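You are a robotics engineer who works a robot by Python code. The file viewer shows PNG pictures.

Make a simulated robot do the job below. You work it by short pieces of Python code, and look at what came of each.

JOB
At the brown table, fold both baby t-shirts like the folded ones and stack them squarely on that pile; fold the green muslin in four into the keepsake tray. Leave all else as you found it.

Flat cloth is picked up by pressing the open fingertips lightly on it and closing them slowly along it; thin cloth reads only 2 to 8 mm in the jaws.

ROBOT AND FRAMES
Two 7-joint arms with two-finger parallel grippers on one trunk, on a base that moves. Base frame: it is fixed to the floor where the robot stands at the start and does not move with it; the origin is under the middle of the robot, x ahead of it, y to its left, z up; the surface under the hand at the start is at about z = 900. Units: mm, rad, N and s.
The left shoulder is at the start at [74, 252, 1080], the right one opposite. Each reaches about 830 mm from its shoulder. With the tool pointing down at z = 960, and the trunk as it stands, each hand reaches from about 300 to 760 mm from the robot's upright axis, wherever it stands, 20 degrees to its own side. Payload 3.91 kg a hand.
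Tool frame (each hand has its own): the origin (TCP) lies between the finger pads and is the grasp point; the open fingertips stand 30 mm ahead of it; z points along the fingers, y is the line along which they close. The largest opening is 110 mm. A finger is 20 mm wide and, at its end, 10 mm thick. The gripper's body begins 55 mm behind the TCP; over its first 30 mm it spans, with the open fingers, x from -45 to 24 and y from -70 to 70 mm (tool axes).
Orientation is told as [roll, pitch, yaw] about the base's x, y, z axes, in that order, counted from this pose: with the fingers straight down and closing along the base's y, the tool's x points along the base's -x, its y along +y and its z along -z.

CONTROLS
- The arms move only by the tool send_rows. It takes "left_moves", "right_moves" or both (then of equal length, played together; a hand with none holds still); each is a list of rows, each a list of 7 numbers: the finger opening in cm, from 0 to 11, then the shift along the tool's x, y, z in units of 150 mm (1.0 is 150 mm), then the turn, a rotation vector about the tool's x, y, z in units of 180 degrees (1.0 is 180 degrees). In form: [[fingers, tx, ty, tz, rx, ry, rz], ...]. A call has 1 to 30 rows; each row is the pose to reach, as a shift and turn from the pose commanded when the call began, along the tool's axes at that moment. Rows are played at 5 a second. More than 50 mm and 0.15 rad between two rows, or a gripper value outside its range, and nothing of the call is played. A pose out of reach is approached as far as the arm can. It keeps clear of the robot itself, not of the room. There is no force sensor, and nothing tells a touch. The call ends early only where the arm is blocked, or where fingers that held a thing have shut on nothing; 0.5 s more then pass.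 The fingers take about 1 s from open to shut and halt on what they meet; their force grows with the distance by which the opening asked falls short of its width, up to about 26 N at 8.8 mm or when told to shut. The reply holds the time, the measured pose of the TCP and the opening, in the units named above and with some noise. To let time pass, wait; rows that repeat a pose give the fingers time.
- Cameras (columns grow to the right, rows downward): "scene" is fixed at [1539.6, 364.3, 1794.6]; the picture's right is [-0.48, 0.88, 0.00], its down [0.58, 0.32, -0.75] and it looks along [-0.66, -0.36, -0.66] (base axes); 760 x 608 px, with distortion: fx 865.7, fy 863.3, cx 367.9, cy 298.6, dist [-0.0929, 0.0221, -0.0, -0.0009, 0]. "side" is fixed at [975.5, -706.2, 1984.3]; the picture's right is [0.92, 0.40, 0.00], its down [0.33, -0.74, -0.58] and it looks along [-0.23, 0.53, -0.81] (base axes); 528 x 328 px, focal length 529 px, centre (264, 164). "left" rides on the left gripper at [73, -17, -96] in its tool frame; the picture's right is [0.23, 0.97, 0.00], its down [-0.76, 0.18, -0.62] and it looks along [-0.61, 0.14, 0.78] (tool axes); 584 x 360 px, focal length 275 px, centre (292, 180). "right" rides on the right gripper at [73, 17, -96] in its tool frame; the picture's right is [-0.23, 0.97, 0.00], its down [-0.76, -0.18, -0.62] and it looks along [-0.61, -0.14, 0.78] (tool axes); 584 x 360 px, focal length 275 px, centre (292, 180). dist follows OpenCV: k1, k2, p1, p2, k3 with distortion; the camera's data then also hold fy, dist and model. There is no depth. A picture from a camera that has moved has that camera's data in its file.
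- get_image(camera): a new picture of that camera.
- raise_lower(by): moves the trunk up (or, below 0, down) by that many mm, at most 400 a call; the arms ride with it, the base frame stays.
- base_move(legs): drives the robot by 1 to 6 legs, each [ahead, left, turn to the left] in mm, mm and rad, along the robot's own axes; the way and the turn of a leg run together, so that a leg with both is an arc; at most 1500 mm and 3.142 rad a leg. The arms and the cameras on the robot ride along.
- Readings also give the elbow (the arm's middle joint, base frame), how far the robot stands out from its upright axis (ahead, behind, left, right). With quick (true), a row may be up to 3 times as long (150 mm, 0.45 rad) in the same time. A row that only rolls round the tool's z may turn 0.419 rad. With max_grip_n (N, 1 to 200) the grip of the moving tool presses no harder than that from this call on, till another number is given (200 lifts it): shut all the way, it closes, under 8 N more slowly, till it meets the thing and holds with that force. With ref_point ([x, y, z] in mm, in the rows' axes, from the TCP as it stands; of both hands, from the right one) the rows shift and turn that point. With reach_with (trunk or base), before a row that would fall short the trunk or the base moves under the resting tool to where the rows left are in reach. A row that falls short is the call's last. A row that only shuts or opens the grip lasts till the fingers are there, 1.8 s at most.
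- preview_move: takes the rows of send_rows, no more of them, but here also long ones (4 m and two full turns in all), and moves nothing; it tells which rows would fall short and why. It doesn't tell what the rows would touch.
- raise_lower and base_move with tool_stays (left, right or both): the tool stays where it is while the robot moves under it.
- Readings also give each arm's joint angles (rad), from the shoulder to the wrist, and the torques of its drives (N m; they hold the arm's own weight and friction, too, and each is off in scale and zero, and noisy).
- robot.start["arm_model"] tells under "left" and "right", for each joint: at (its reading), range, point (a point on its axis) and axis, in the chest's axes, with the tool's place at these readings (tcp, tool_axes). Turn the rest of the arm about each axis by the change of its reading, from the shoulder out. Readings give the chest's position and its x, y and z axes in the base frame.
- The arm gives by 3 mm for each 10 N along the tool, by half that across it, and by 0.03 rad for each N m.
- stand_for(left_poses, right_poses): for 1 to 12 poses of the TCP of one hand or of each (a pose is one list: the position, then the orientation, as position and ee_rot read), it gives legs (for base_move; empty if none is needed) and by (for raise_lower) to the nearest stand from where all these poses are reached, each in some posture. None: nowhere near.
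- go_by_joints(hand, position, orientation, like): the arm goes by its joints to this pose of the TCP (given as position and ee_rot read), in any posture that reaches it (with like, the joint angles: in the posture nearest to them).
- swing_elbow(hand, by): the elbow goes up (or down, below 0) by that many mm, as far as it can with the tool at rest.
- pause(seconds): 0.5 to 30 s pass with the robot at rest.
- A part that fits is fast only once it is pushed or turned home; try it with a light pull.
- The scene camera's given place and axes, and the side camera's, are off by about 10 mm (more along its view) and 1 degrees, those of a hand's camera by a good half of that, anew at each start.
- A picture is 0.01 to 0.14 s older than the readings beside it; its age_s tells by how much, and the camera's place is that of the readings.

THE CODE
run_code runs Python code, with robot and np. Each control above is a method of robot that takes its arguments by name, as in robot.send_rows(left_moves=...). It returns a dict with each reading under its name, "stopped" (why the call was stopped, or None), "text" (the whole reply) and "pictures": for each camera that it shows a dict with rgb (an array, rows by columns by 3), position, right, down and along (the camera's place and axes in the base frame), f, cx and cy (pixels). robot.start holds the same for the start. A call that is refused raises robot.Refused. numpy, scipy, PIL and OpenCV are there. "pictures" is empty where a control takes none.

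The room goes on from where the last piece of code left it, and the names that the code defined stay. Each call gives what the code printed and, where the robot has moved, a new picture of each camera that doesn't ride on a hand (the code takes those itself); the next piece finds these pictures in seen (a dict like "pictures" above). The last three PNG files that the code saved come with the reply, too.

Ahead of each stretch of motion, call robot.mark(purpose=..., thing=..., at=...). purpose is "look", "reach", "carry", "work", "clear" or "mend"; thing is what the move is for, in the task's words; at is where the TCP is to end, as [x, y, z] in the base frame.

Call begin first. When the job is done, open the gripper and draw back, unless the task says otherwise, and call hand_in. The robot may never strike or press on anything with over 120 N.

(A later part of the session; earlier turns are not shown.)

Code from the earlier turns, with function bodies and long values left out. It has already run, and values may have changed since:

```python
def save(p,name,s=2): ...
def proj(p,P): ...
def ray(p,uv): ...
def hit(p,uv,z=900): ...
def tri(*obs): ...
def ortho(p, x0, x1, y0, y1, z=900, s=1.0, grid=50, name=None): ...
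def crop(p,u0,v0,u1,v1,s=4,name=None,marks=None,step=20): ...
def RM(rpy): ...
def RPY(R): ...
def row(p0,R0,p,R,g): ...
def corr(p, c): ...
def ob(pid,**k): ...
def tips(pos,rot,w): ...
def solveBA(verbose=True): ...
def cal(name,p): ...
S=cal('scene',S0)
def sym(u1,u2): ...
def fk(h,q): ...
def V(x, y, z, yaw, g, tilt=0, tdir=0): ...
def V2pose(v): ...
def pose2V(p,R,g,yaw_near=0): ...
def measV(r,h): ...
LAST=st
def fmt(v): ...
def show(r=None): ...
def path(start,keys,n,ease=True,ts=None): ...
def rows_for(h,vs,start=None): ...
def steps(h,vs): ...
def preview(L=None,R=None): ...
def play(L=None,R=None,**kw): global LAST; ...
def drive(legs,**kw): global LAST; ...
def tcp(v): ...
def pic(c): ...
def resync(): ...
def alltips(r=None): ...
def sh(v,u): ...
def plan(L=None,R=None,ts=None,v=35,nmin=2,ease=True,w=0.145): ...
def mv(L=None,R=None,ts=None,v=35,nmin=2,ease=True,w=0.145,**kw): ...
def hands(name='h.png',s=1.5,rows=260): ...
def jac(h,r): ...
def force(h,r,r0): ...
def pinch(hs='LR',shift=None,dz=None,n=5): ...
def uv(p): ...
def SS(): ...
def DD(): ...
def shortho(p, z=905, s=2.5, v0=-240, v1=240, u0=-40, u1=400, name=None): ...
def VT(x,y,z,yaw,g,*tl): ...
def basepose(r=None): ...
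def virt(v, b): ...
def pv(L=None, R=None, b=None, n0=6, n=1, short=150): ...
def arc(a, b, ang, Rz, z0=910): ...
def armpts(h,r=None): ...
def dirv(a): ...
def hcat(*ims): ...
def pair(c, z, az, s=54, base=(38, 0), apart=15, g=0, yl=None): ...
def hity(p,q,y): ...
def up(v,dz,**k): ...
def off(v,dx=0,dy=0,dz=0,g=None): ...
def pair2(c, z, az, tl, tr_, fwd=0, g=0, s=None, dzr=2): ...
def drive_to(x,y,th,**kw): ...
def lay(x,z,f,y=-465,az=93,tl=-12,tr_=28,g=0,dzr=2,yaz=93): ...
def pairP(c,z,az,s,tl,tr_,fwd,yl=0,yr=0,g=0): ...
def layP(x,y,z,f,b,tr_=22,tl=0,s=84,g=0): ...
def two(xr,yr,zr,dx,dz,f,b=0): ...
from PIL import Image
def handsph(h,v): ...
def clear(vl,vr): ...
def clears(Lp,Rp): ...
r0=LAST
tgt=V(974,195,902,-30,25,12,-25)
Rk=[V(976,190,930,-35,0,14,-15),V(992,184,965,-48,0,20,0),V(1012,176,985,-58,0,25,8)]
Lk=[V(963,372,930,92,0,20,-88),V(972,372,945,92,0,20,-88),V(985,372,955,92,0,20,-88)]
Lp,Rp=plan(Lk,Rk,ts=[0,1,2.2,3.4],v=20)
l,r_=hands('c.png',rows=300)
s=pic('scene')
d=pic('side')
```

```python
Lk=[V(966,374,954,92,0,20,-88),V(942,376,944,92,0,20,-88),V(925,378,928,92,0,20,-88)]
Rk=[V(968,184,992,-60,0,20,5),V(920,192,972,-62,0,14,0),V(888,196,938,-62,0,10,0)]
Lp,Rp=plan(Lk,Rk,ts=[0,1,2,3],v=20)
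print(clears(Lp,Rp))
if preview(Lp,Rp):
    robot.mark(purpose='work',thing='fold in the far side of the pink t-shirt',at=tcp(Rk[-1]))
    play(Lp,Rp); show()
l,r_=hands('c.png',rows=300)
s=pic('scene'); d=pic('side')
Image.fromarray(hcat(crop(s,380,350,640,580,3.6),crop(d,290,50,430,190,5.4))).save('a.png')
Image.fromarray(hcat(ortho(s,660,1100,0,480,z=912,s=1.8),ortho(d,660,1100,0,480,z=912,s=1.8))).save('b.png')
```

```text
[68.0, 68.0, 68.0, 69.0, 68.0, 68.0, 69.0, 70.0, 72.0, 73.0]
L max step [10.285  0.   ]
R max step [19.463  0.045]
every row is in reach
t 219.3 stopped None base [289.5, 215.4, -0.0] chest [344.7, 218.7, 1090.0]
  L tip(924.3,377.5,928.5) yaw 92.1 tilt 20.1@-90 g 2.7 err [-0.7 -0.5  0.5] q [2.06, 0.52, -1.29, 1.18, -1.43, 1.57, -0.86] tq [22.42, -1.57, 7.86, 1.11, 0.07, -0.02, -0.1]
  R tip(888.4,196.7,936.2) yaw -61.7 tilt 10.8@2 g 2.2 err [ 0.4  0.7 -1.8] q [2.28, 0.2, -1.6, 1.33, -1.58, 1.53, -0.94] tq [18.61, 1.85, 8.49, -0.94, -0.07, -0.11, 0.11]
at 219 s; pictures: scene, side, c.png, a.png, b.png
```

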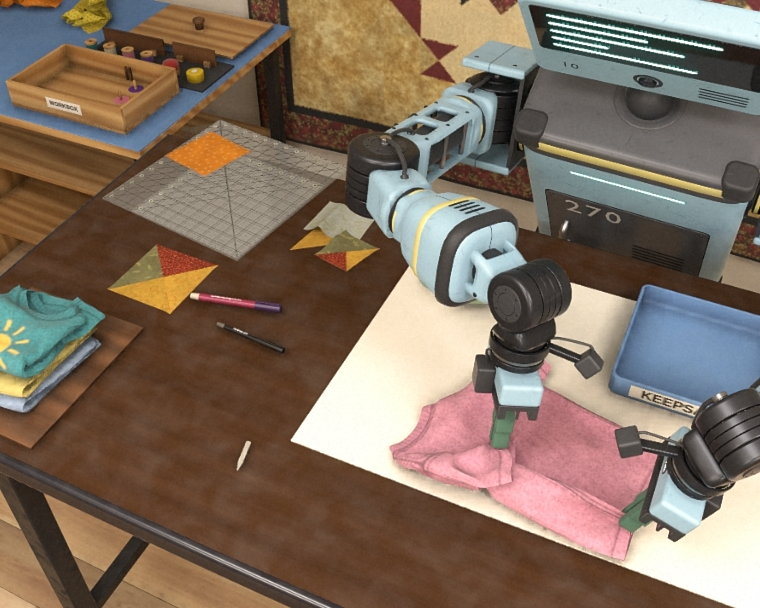

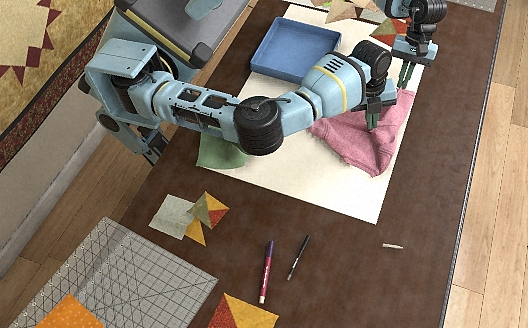

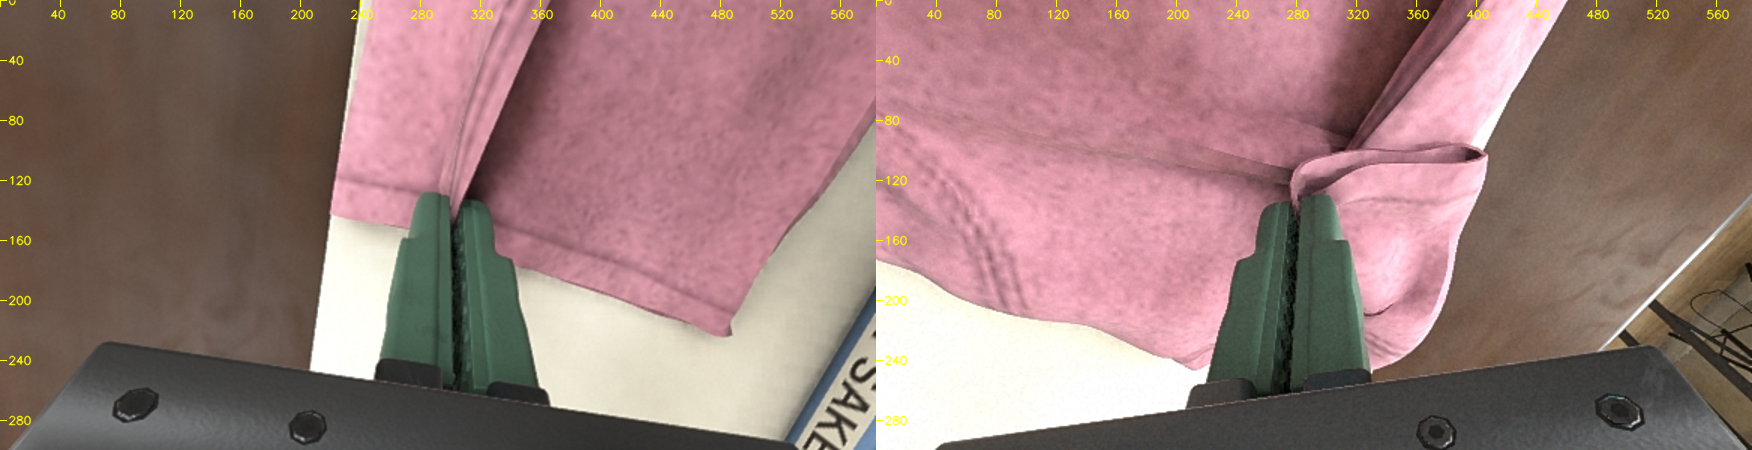

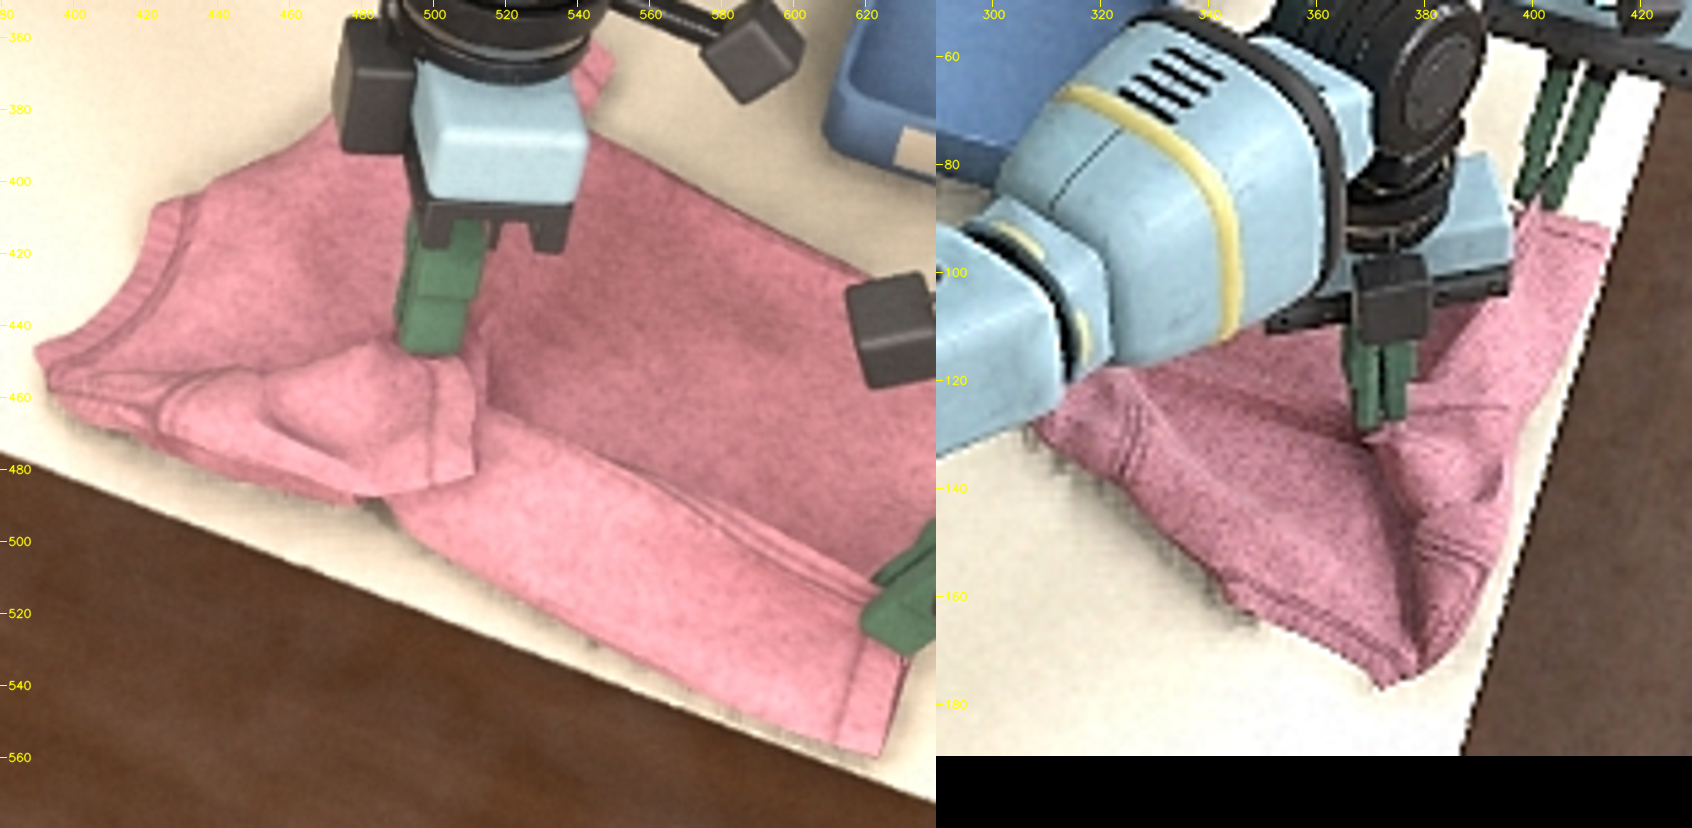

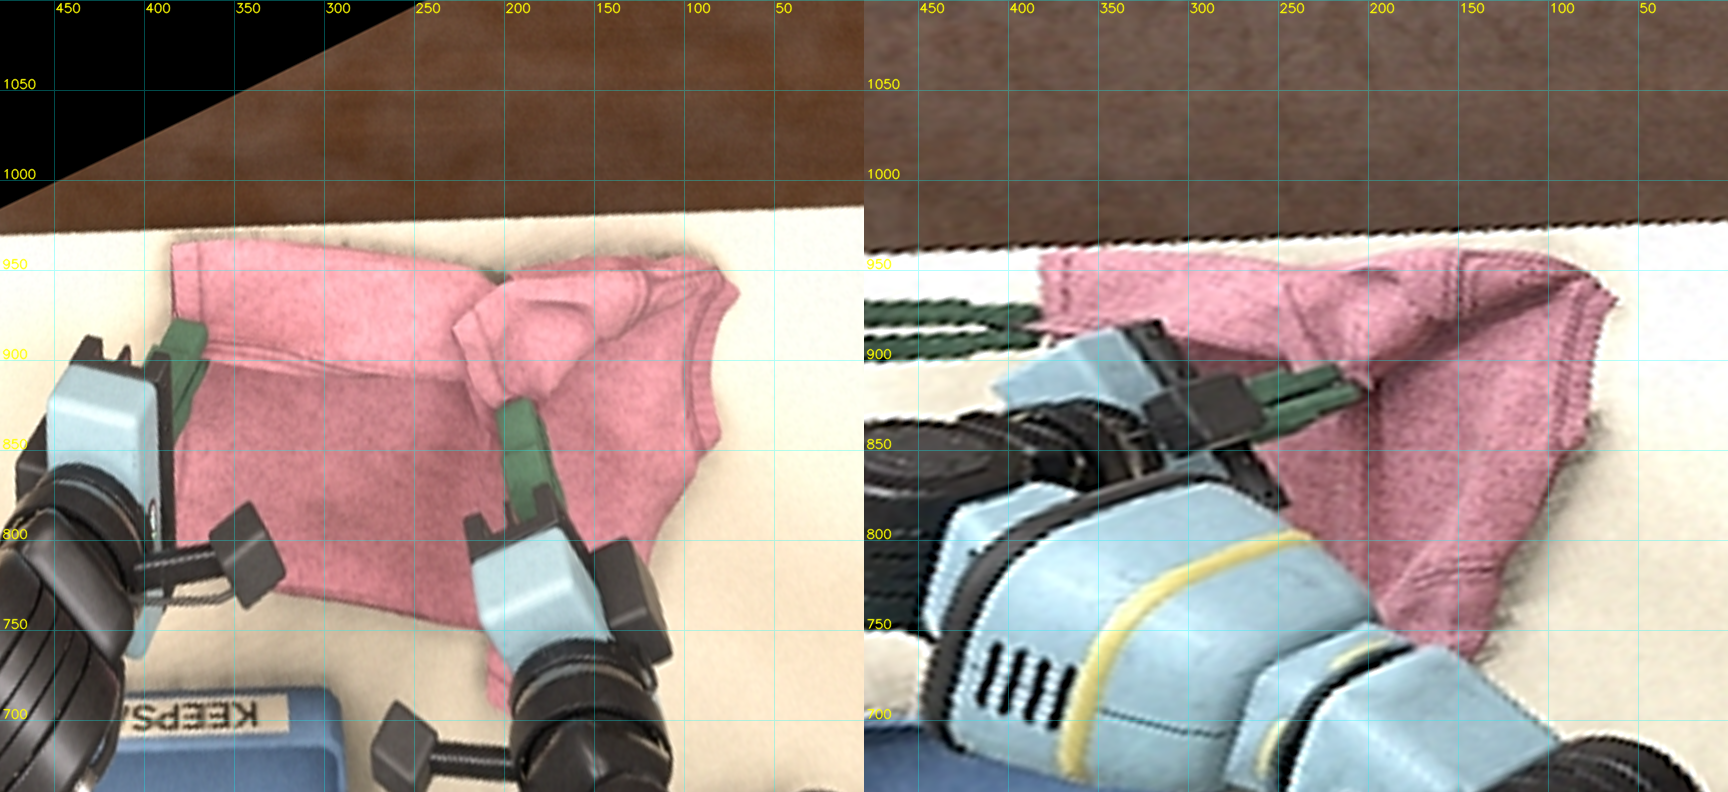

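```python
print('D',tri((s,(511,481)),(r_,(406,104)),(d,(395.5,125))))
print('near hem',hit(l,(486,224),906),hit(l,(486,224),912))
resync()
Lk=[V(925,378,920,92,0,18,-88),V(922,378,920,92,20,17,-88),V(878,381,921,90,20,15,-90),V(840,385,950,87,26,13,-94),V(790,390,945,83,30,12,-97)]
Rk=[V(893,196,927,-62,0,8,0),V(891,196,927,-62,22,6,0),V(850,190,928,-64,22,4,0),V(820,186,960,-66,26,2,0),V(780,182,985,-70,28,0,0)]
Lp,Rp=plan(Lk,Rk,ts=[0,1.2,3.8,7,9,11.5],v=26,nmin=13)
print(len(Lp),clears(Lp,Rp))
if preview(Lp,Rp):
    robot.mark(purpose='clear',thing='far side of the pink t-shirt',at=tcp(Rk[-1]))
    play(Lp,Rp); show()
l,r_=hands('c.png',rows=300)
s=pic('scene'); d=pic('side')
Image.fromarray(hcat(crop(s,380,350,640,580,3.6),crop(d,290,50,430,190,5.4))).save('a.png')
Image.fromarray(hcat(ortho(s,660,1100,0,480,z=912,s=1.8),ortho(d,660,1100,0,480,z=912,s=1.8))).save('b.png')
```

```text
D (array([940.5, 229.5, 936.9]), [5.2, 1.5, 5.0])
near hem [773.06776868 404.66740508 906.        ] [779.34281327 402.75520024 912.        ]
14 [67.0, 62.0, 60.0, 58.0, 56.0, 53.0, 51.0, 48.0, 43.0, 36.0, 31.0, 28.0, 27.0, 27.0]
L max step [25.69   0.033]
R max step [23.822  0.025]
every row is in reach
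t 222.8 stopped None base [289.5, 215.4, -0.0] chest [344.8, 218.7, 1089.9]
  L tip(790.5,390.7,945.4) yaw 83.1 tilt 12.1@-100 g 29.7 err [0.5 0.7 0.4] q [2.1, 0.76, -1.3, 1.8, -1.39, 1.66, -0.62] tq [18.53, -1.43, 8.92, 0.4, 0.16, 0.08, -0.06]
  R tip(780.1,180.2,983.8) yaw -69.7 tilt 1.0@14 g 28.8 err [ 0.1 -1.8 -1.2] q [2.35, 0.32, -1.5, 1.63, -1.35, 1.7, -0.59] tq [16.94, 1.51, 8.93, -1.48, 0.21, -0.05, 0.01]
at 223 s; pictures: scene, side, c.png, a.png, b.png
```

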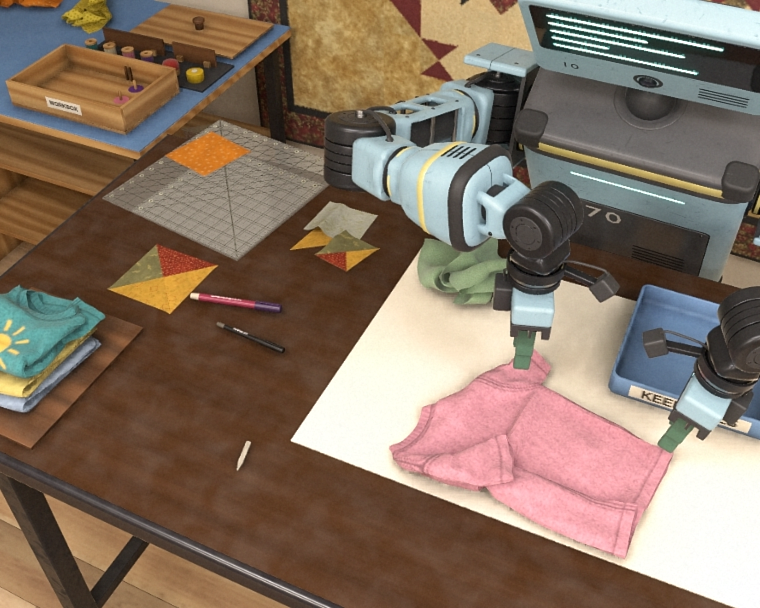

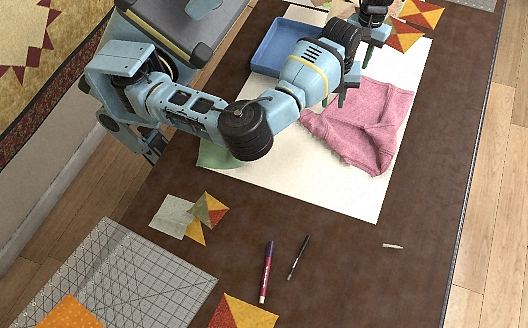

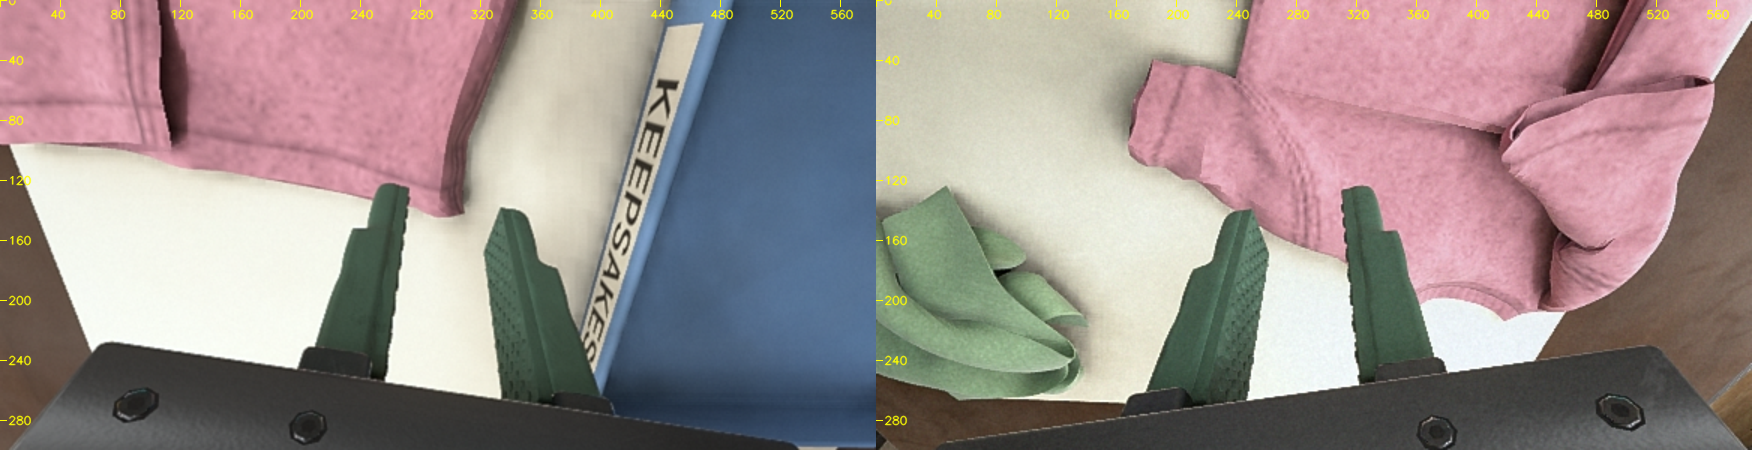

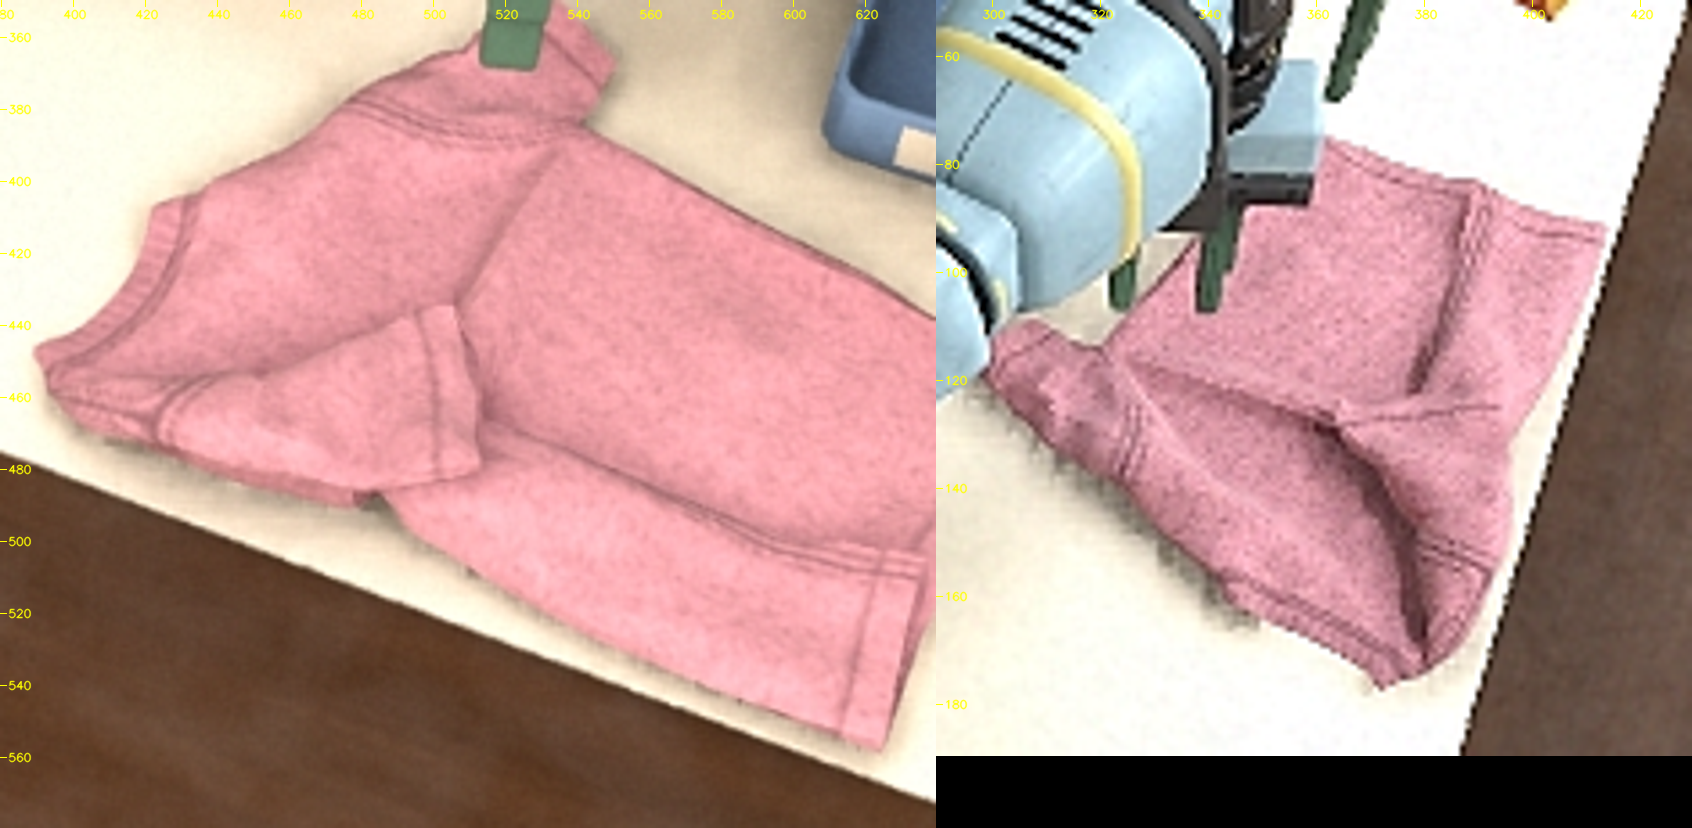

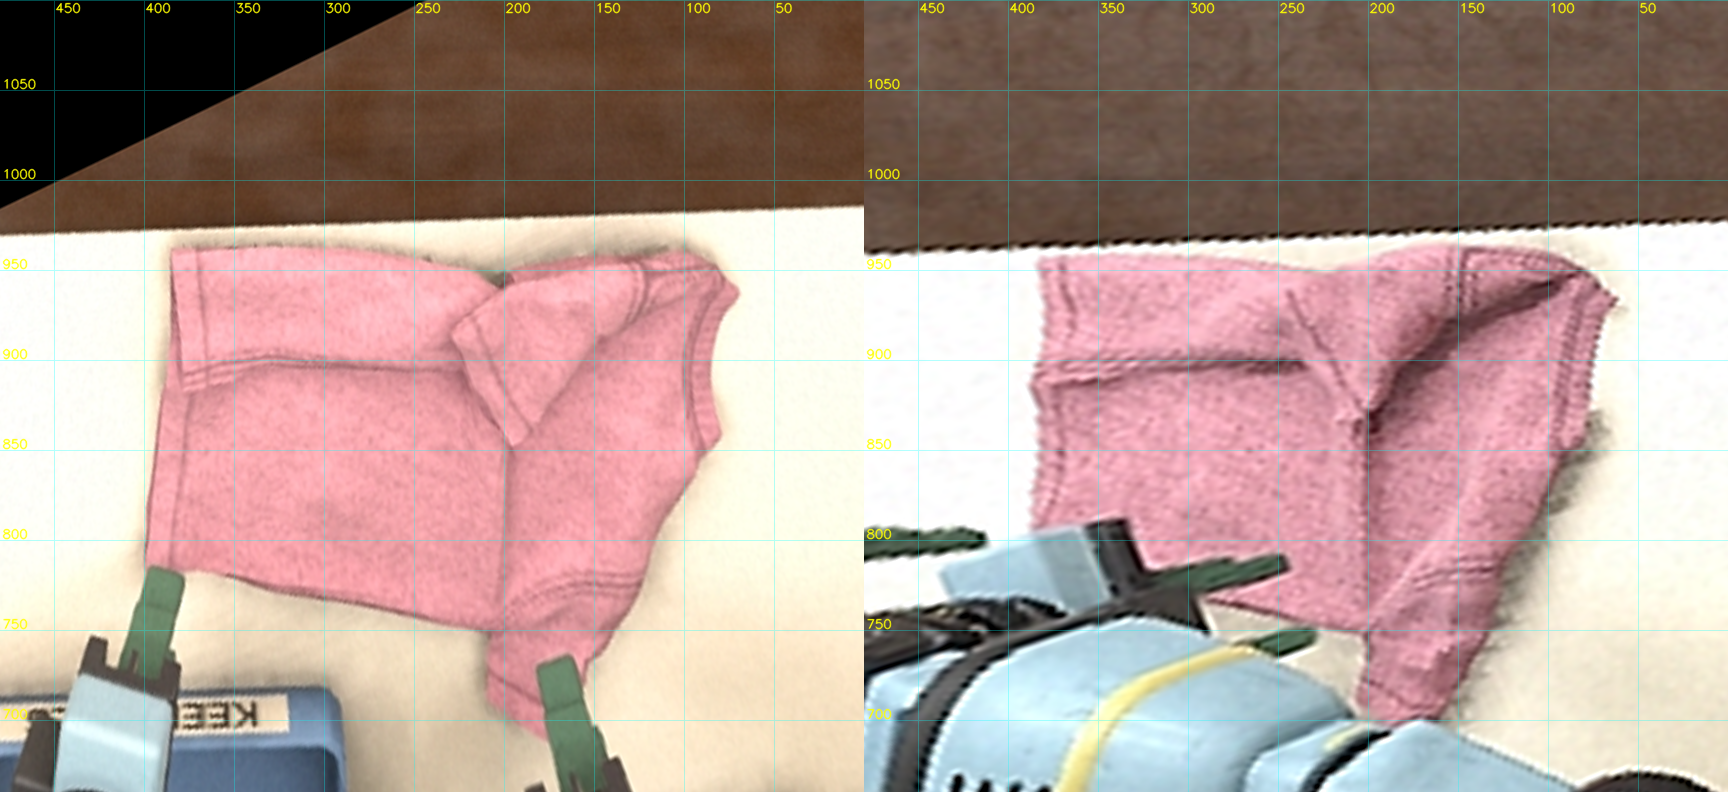

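```python
crop(r_,140,20,330,200,6,'a.png',step=20)
crop(r_,400,20,584,230,5,'b.png',step=20)
Image.fromarray(ortho(S,400,1150,-200,650,z=908,s=1.5)).save('c.png')
```

```text
at 223 s; pictures: a.png, b.png, c.png
```

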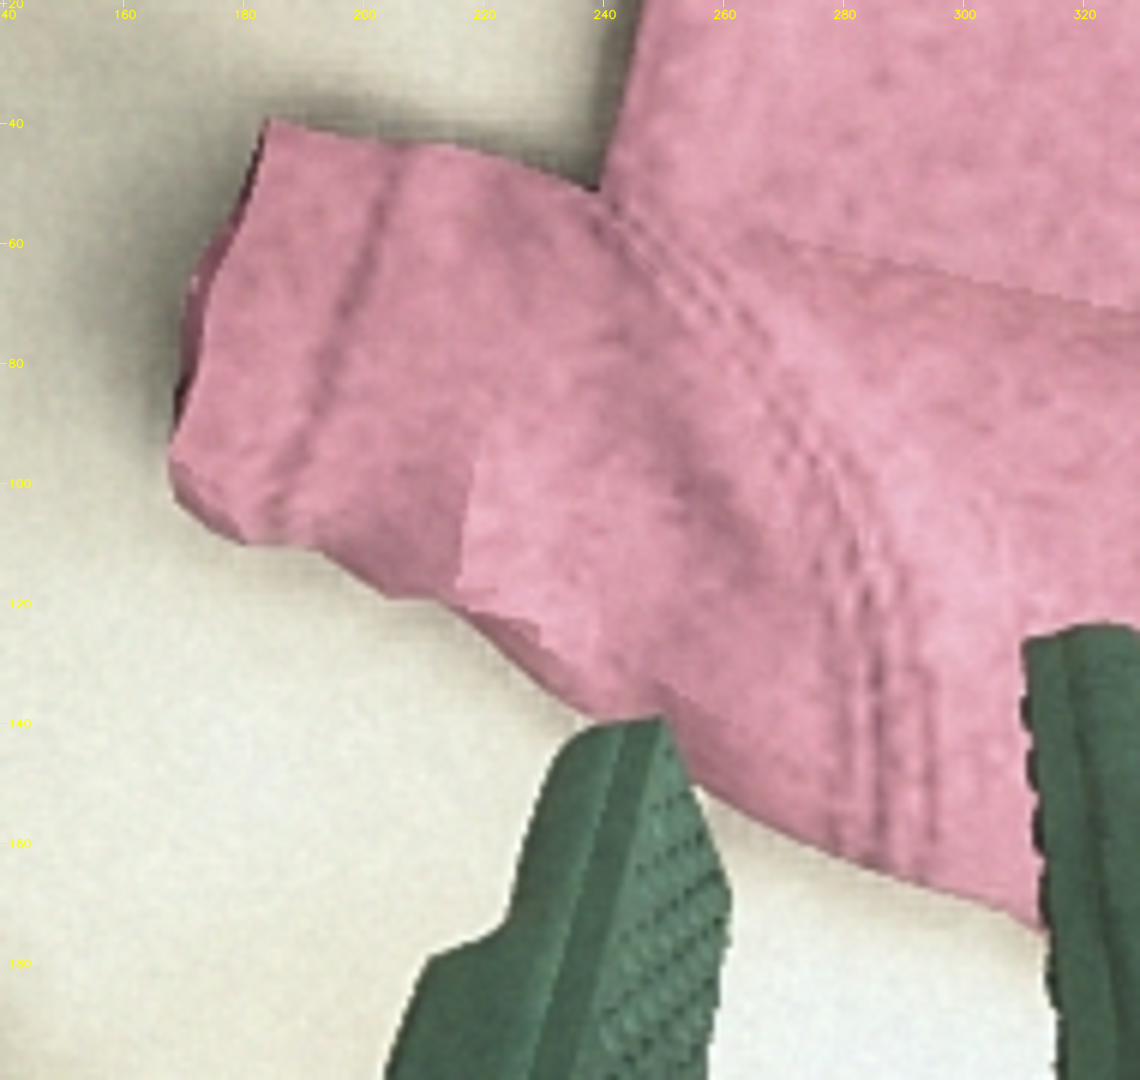

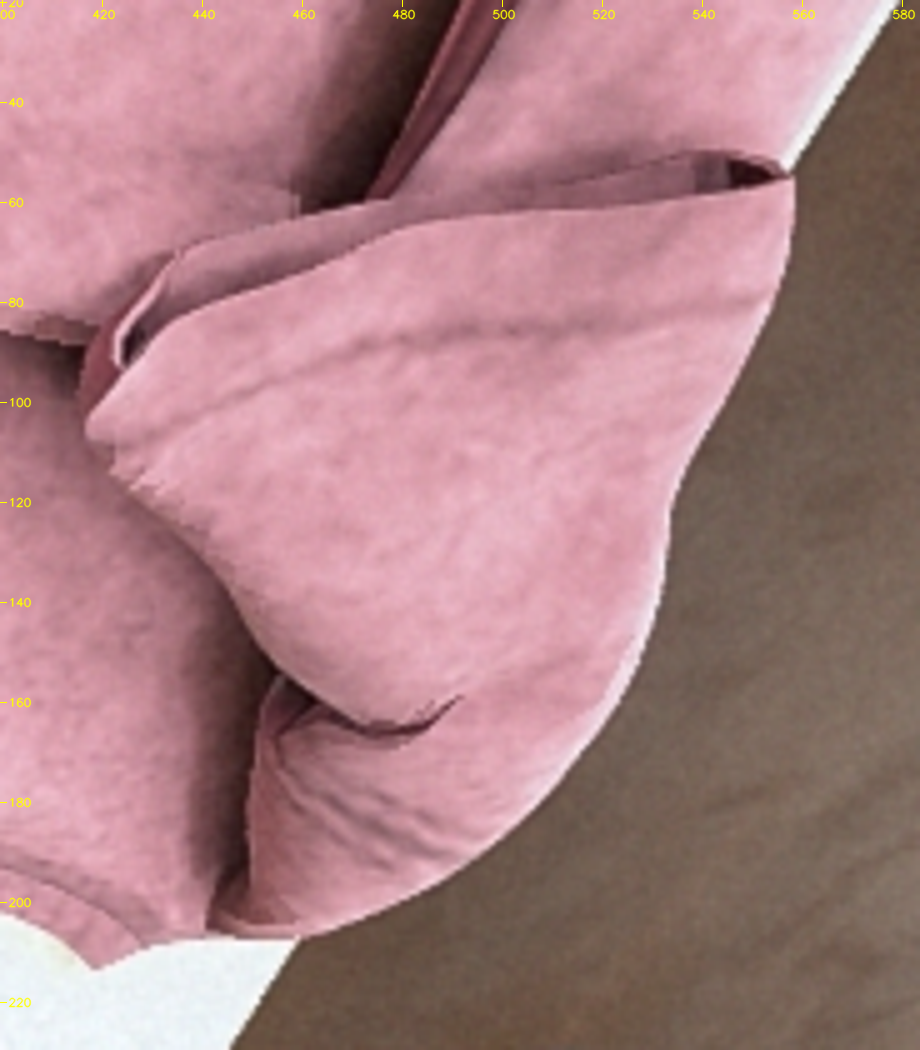

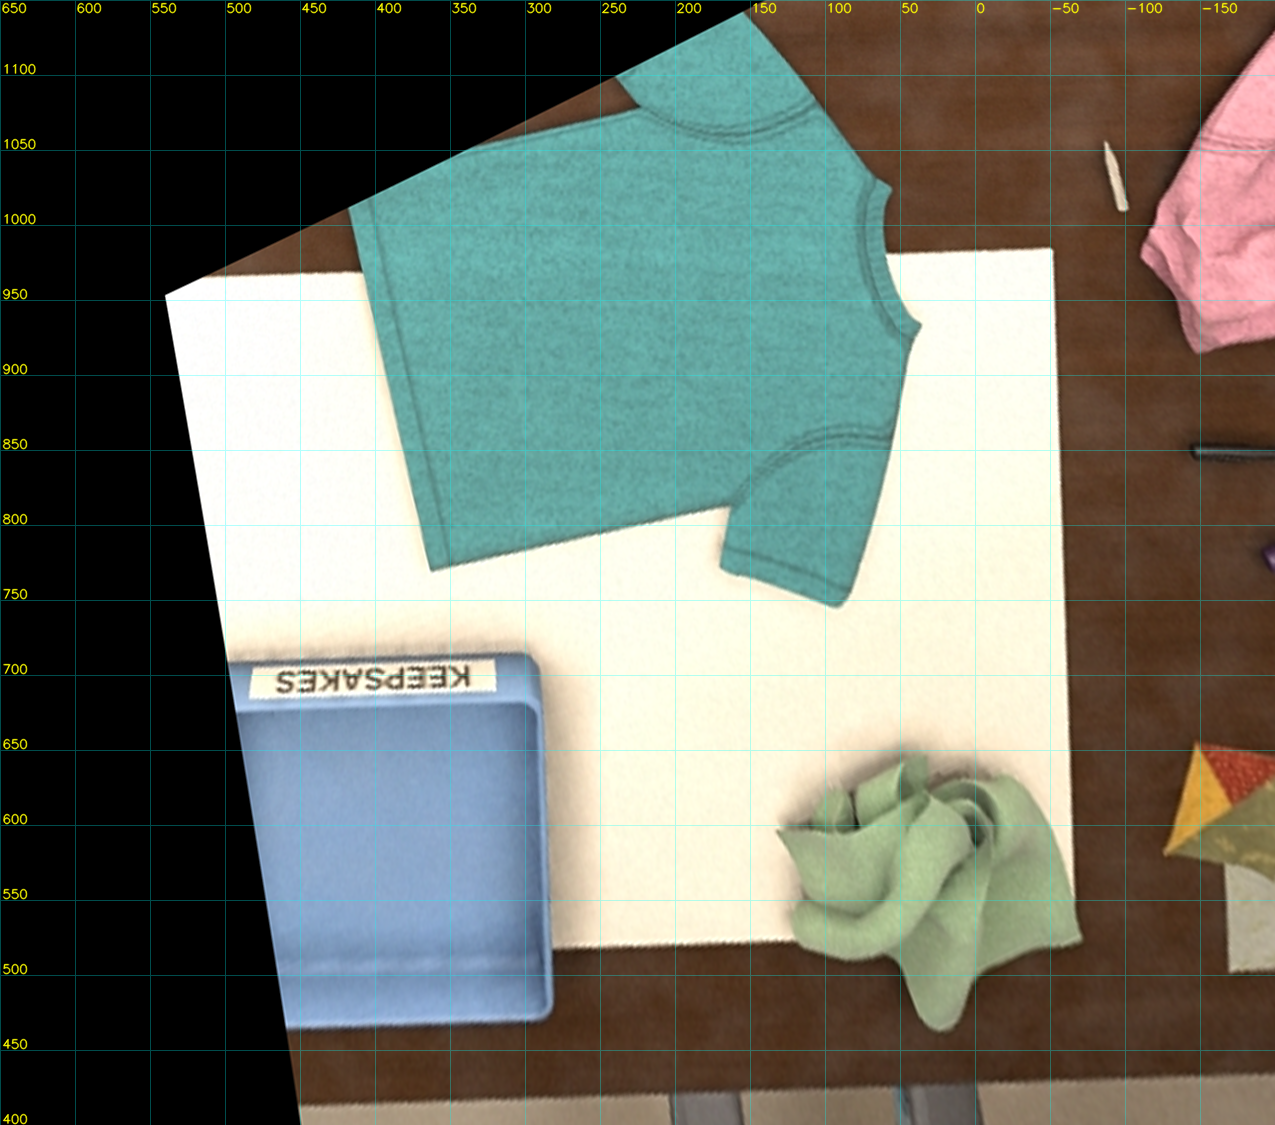

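```python
print('D',tri((s,(512.5,480)),(r_,(558,55)),(d,(394.5,125))))
print('P',tri((s,(505,434)),(r_,(417,105)),(d,(363,127))))
print('shoulder pt',tri((s,(424,467)),(r_,(484,193)),(d,(390,156))))
print('near E',tri((s,(550.5,369)),(r_,(184,40)),(d,(307,109))))
print('near ridge tip',tri((r_,(168,95)),(d,(298,118))))
print('near armpit',tri((s,(541,384)),(r_,(240,51)),(d,(320.5,114))))
print('flap edge @cuff',tri((s,(514,466)),(r_,(473,60)),(d,(378,122))))
print('flap hem corner',tri((s,(636,502)),(l,(113,97)),(d,(390,83))))
print('near hem',tri((s,(674,453)),(l,(309,142))))
Image.fromarray(hcat(ortho(r_,660,1000,60,300,z=915,s=3,grid=20),ortho(l,740,1000,300,440,z=908,s=4,grid=20))).save('a.png')
crop(s,380,410,560,520,7,'b.png');
```

```text
D (array([937.2, 231.1, 934.1]), [5.3, 1.4, 5.6])
P (array([866.9, 193.3, 929.4]), [5.2, 3.6, 2.5])
shoulder pt (array([957.5, 125.1, 932. ]), [3.7, 3.8, 0.9])
near E (array([708. , 208. , 906.9]), [2.1, 2.4, 0.8])
near ridge tip (array([695.2, 167.9, 910.5]), [3.2, 3.2])
near armpit (array([745.7, 205.8, 909.1]), [1.6, 2.4, 2.4])
flap edge @cuff (array([898.5, 224. , 921.9]), [2.8, 3.8, 3.4])
flap hem corner (array([889.6, 376.4, 925.4]), [0.3, 2.2, 2.1])
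near hem (array([778.5, 400.9, 905.3]), [0.2, 0.2])
at 223 s; pictures: a.png, b.png
```

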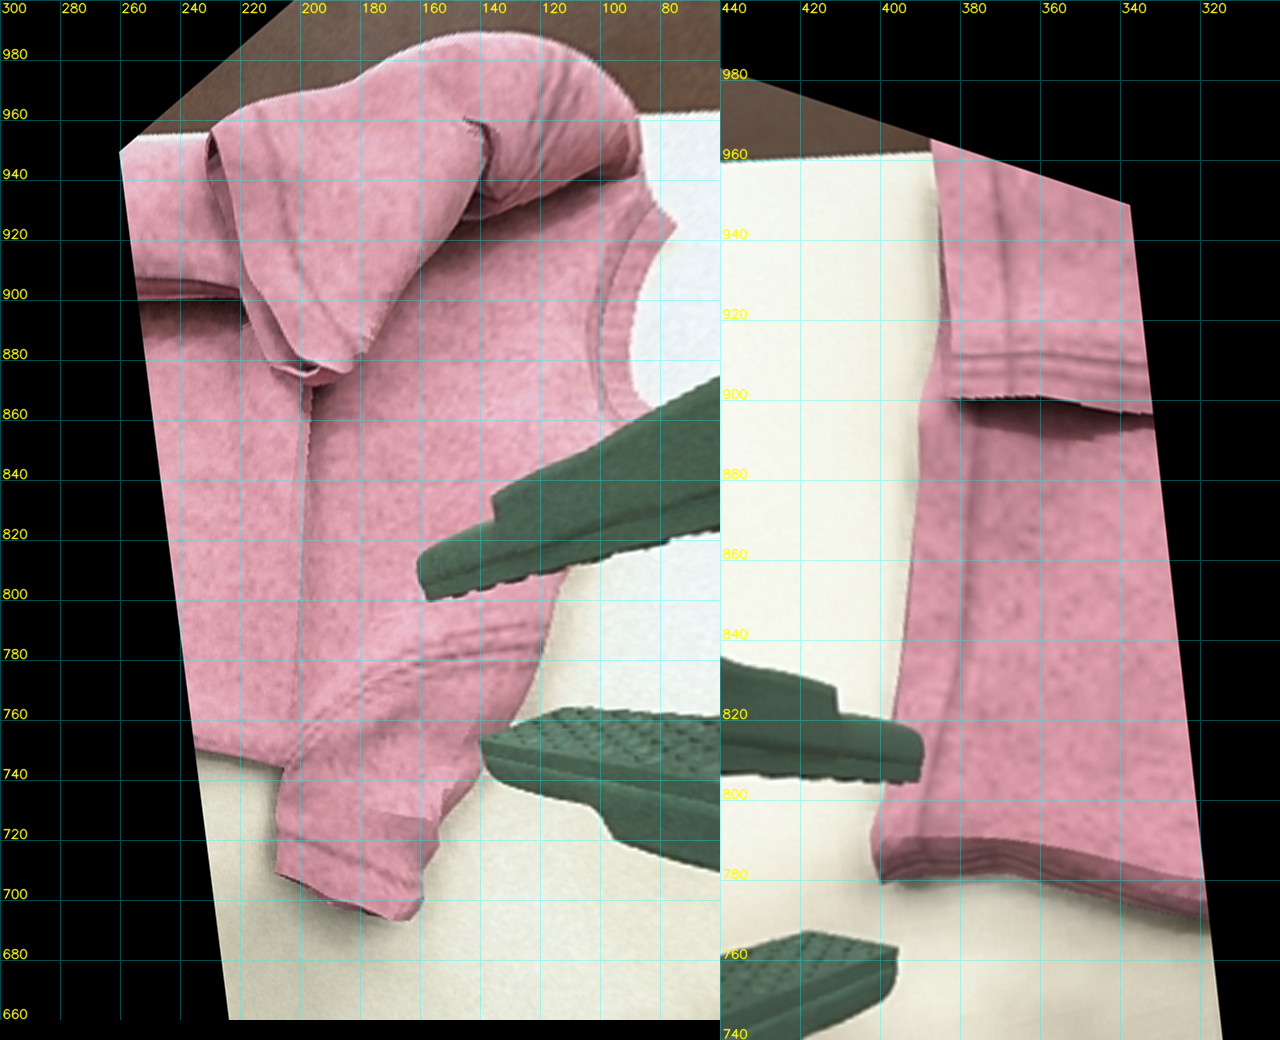

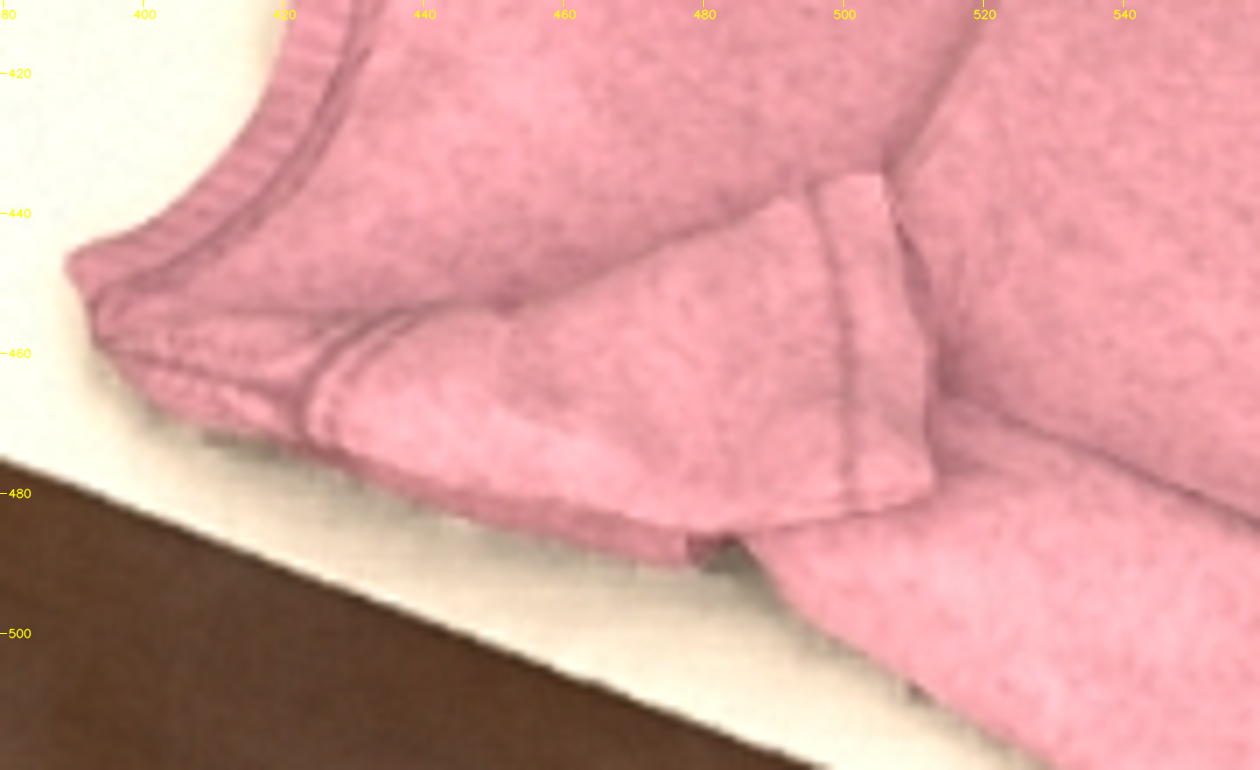

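```python
resync()
Lk=[V(840,350,968,120,30,24,-90),V(900,295,962,168,32,39,-83),V(918,252,944,188,32,45,-80)]
Rk=[V(750,170,982,-85,30,6,40),V(715,160,968,-102,30,16,50),V(705,160,955,-108,30,22,55)]
Lp,Rp=plan(Lk,Rk,ts=[0,1,2.2,3],v=30)
print(len(Lp),clears(Lp,Rp))
Lend=[V(926,208,934,188,32,45,-80),V(905,190,985,140,0,40,-85),V(850,172,945,90,0,35,-90),V(810,172,925,88,24,30,-90)]
print([clear(v,Rk[-1]) for v in Lend]); print(pv(Lk+Lend,None,n0=2,n=2))
print(preview(Lp,Rp))
```

```text
21 [34.0, 41.0, 51.0, 64.0, 79.0, 92.0, 90.0, 92.0, 96.0, 105.0, 116.0, 122.0, 128.0, 134.0, 139.0, 143.0, 147.0, 151.0, 154.0, 156.0, 157.0]
[149.0, 98.0, 74.0, 50.0]
left hand would fall short: row 14 (row 14: the arm would meet the other arm; short by 14.0 mm and 0.035 rad; the last pose is in reach with the trunk
L max step [11.983  0.139]
R max step [7.223 0.056]
every row is in reach
True
at 223 s; pictures: scene, side
```

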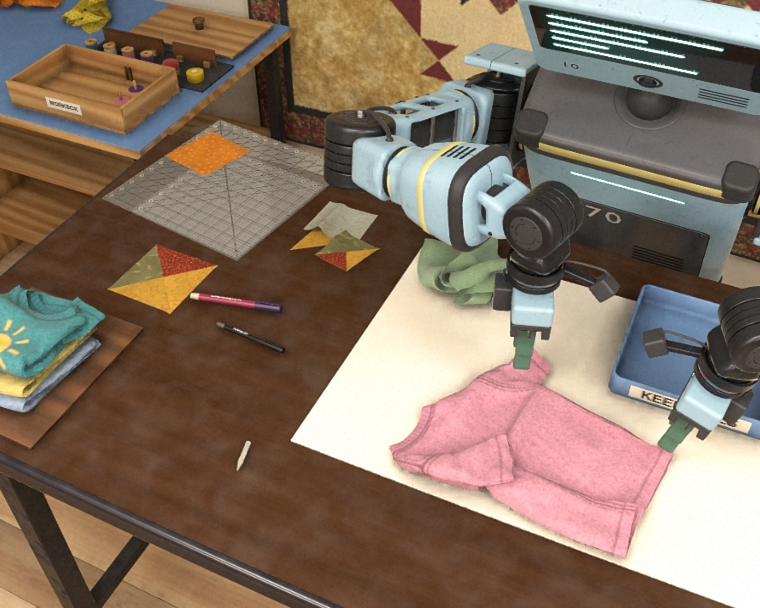

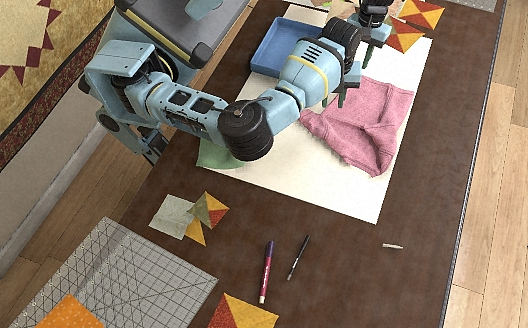

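```python
Lp,Rp=plan(Lk,Rk,ts=[0,1,2.3,3.1],v=30,ease=False)
print(len(Lp))
robot.mark(purpose='mend',thing='doubled far sleeve of the pink t-shirt',at=tcp(Lk[-1]))
play(Lp,Rp); show()
l,r_=hands('c.png',rows=300)
s=pic('scene'); d=pic('side')
Image.fromarray(hcat(crop(s,420,410,580,520,6),crop(d,340,90,420,160,9))).save('a.png')
```

```text
16
t 226.5 stopped None base [289.5, 215.4, -0.0] chest [344.7, 218.8, 1091.1]
  L tip(918.0,250.9,943.6) yaw 188.2 tilt 45.1@-81 g 32.8 err [-0.  -1.1 -0.4] q [1.97, 0.5, -1.28, 1.36, -1.28, 1.11, 0.9] tq [21.44, -0.12, 8.82, 2.15, 0.11, -0.42, -0.11]
  R tip(705.4,160.2,953.6) yaw -107.4 tilt 22.5@54 g 28.8 err [ 0.4  0.2 -1.4] q [2.29, 0.66, -1.48, 2.26, -1.59, 1.32, 0.36] tq [13.32, 0.12, 8.07, -1.75, 0.0, -0.28, -0.04]
at 227 s; pictures: scene, side, c.png, a.png
```

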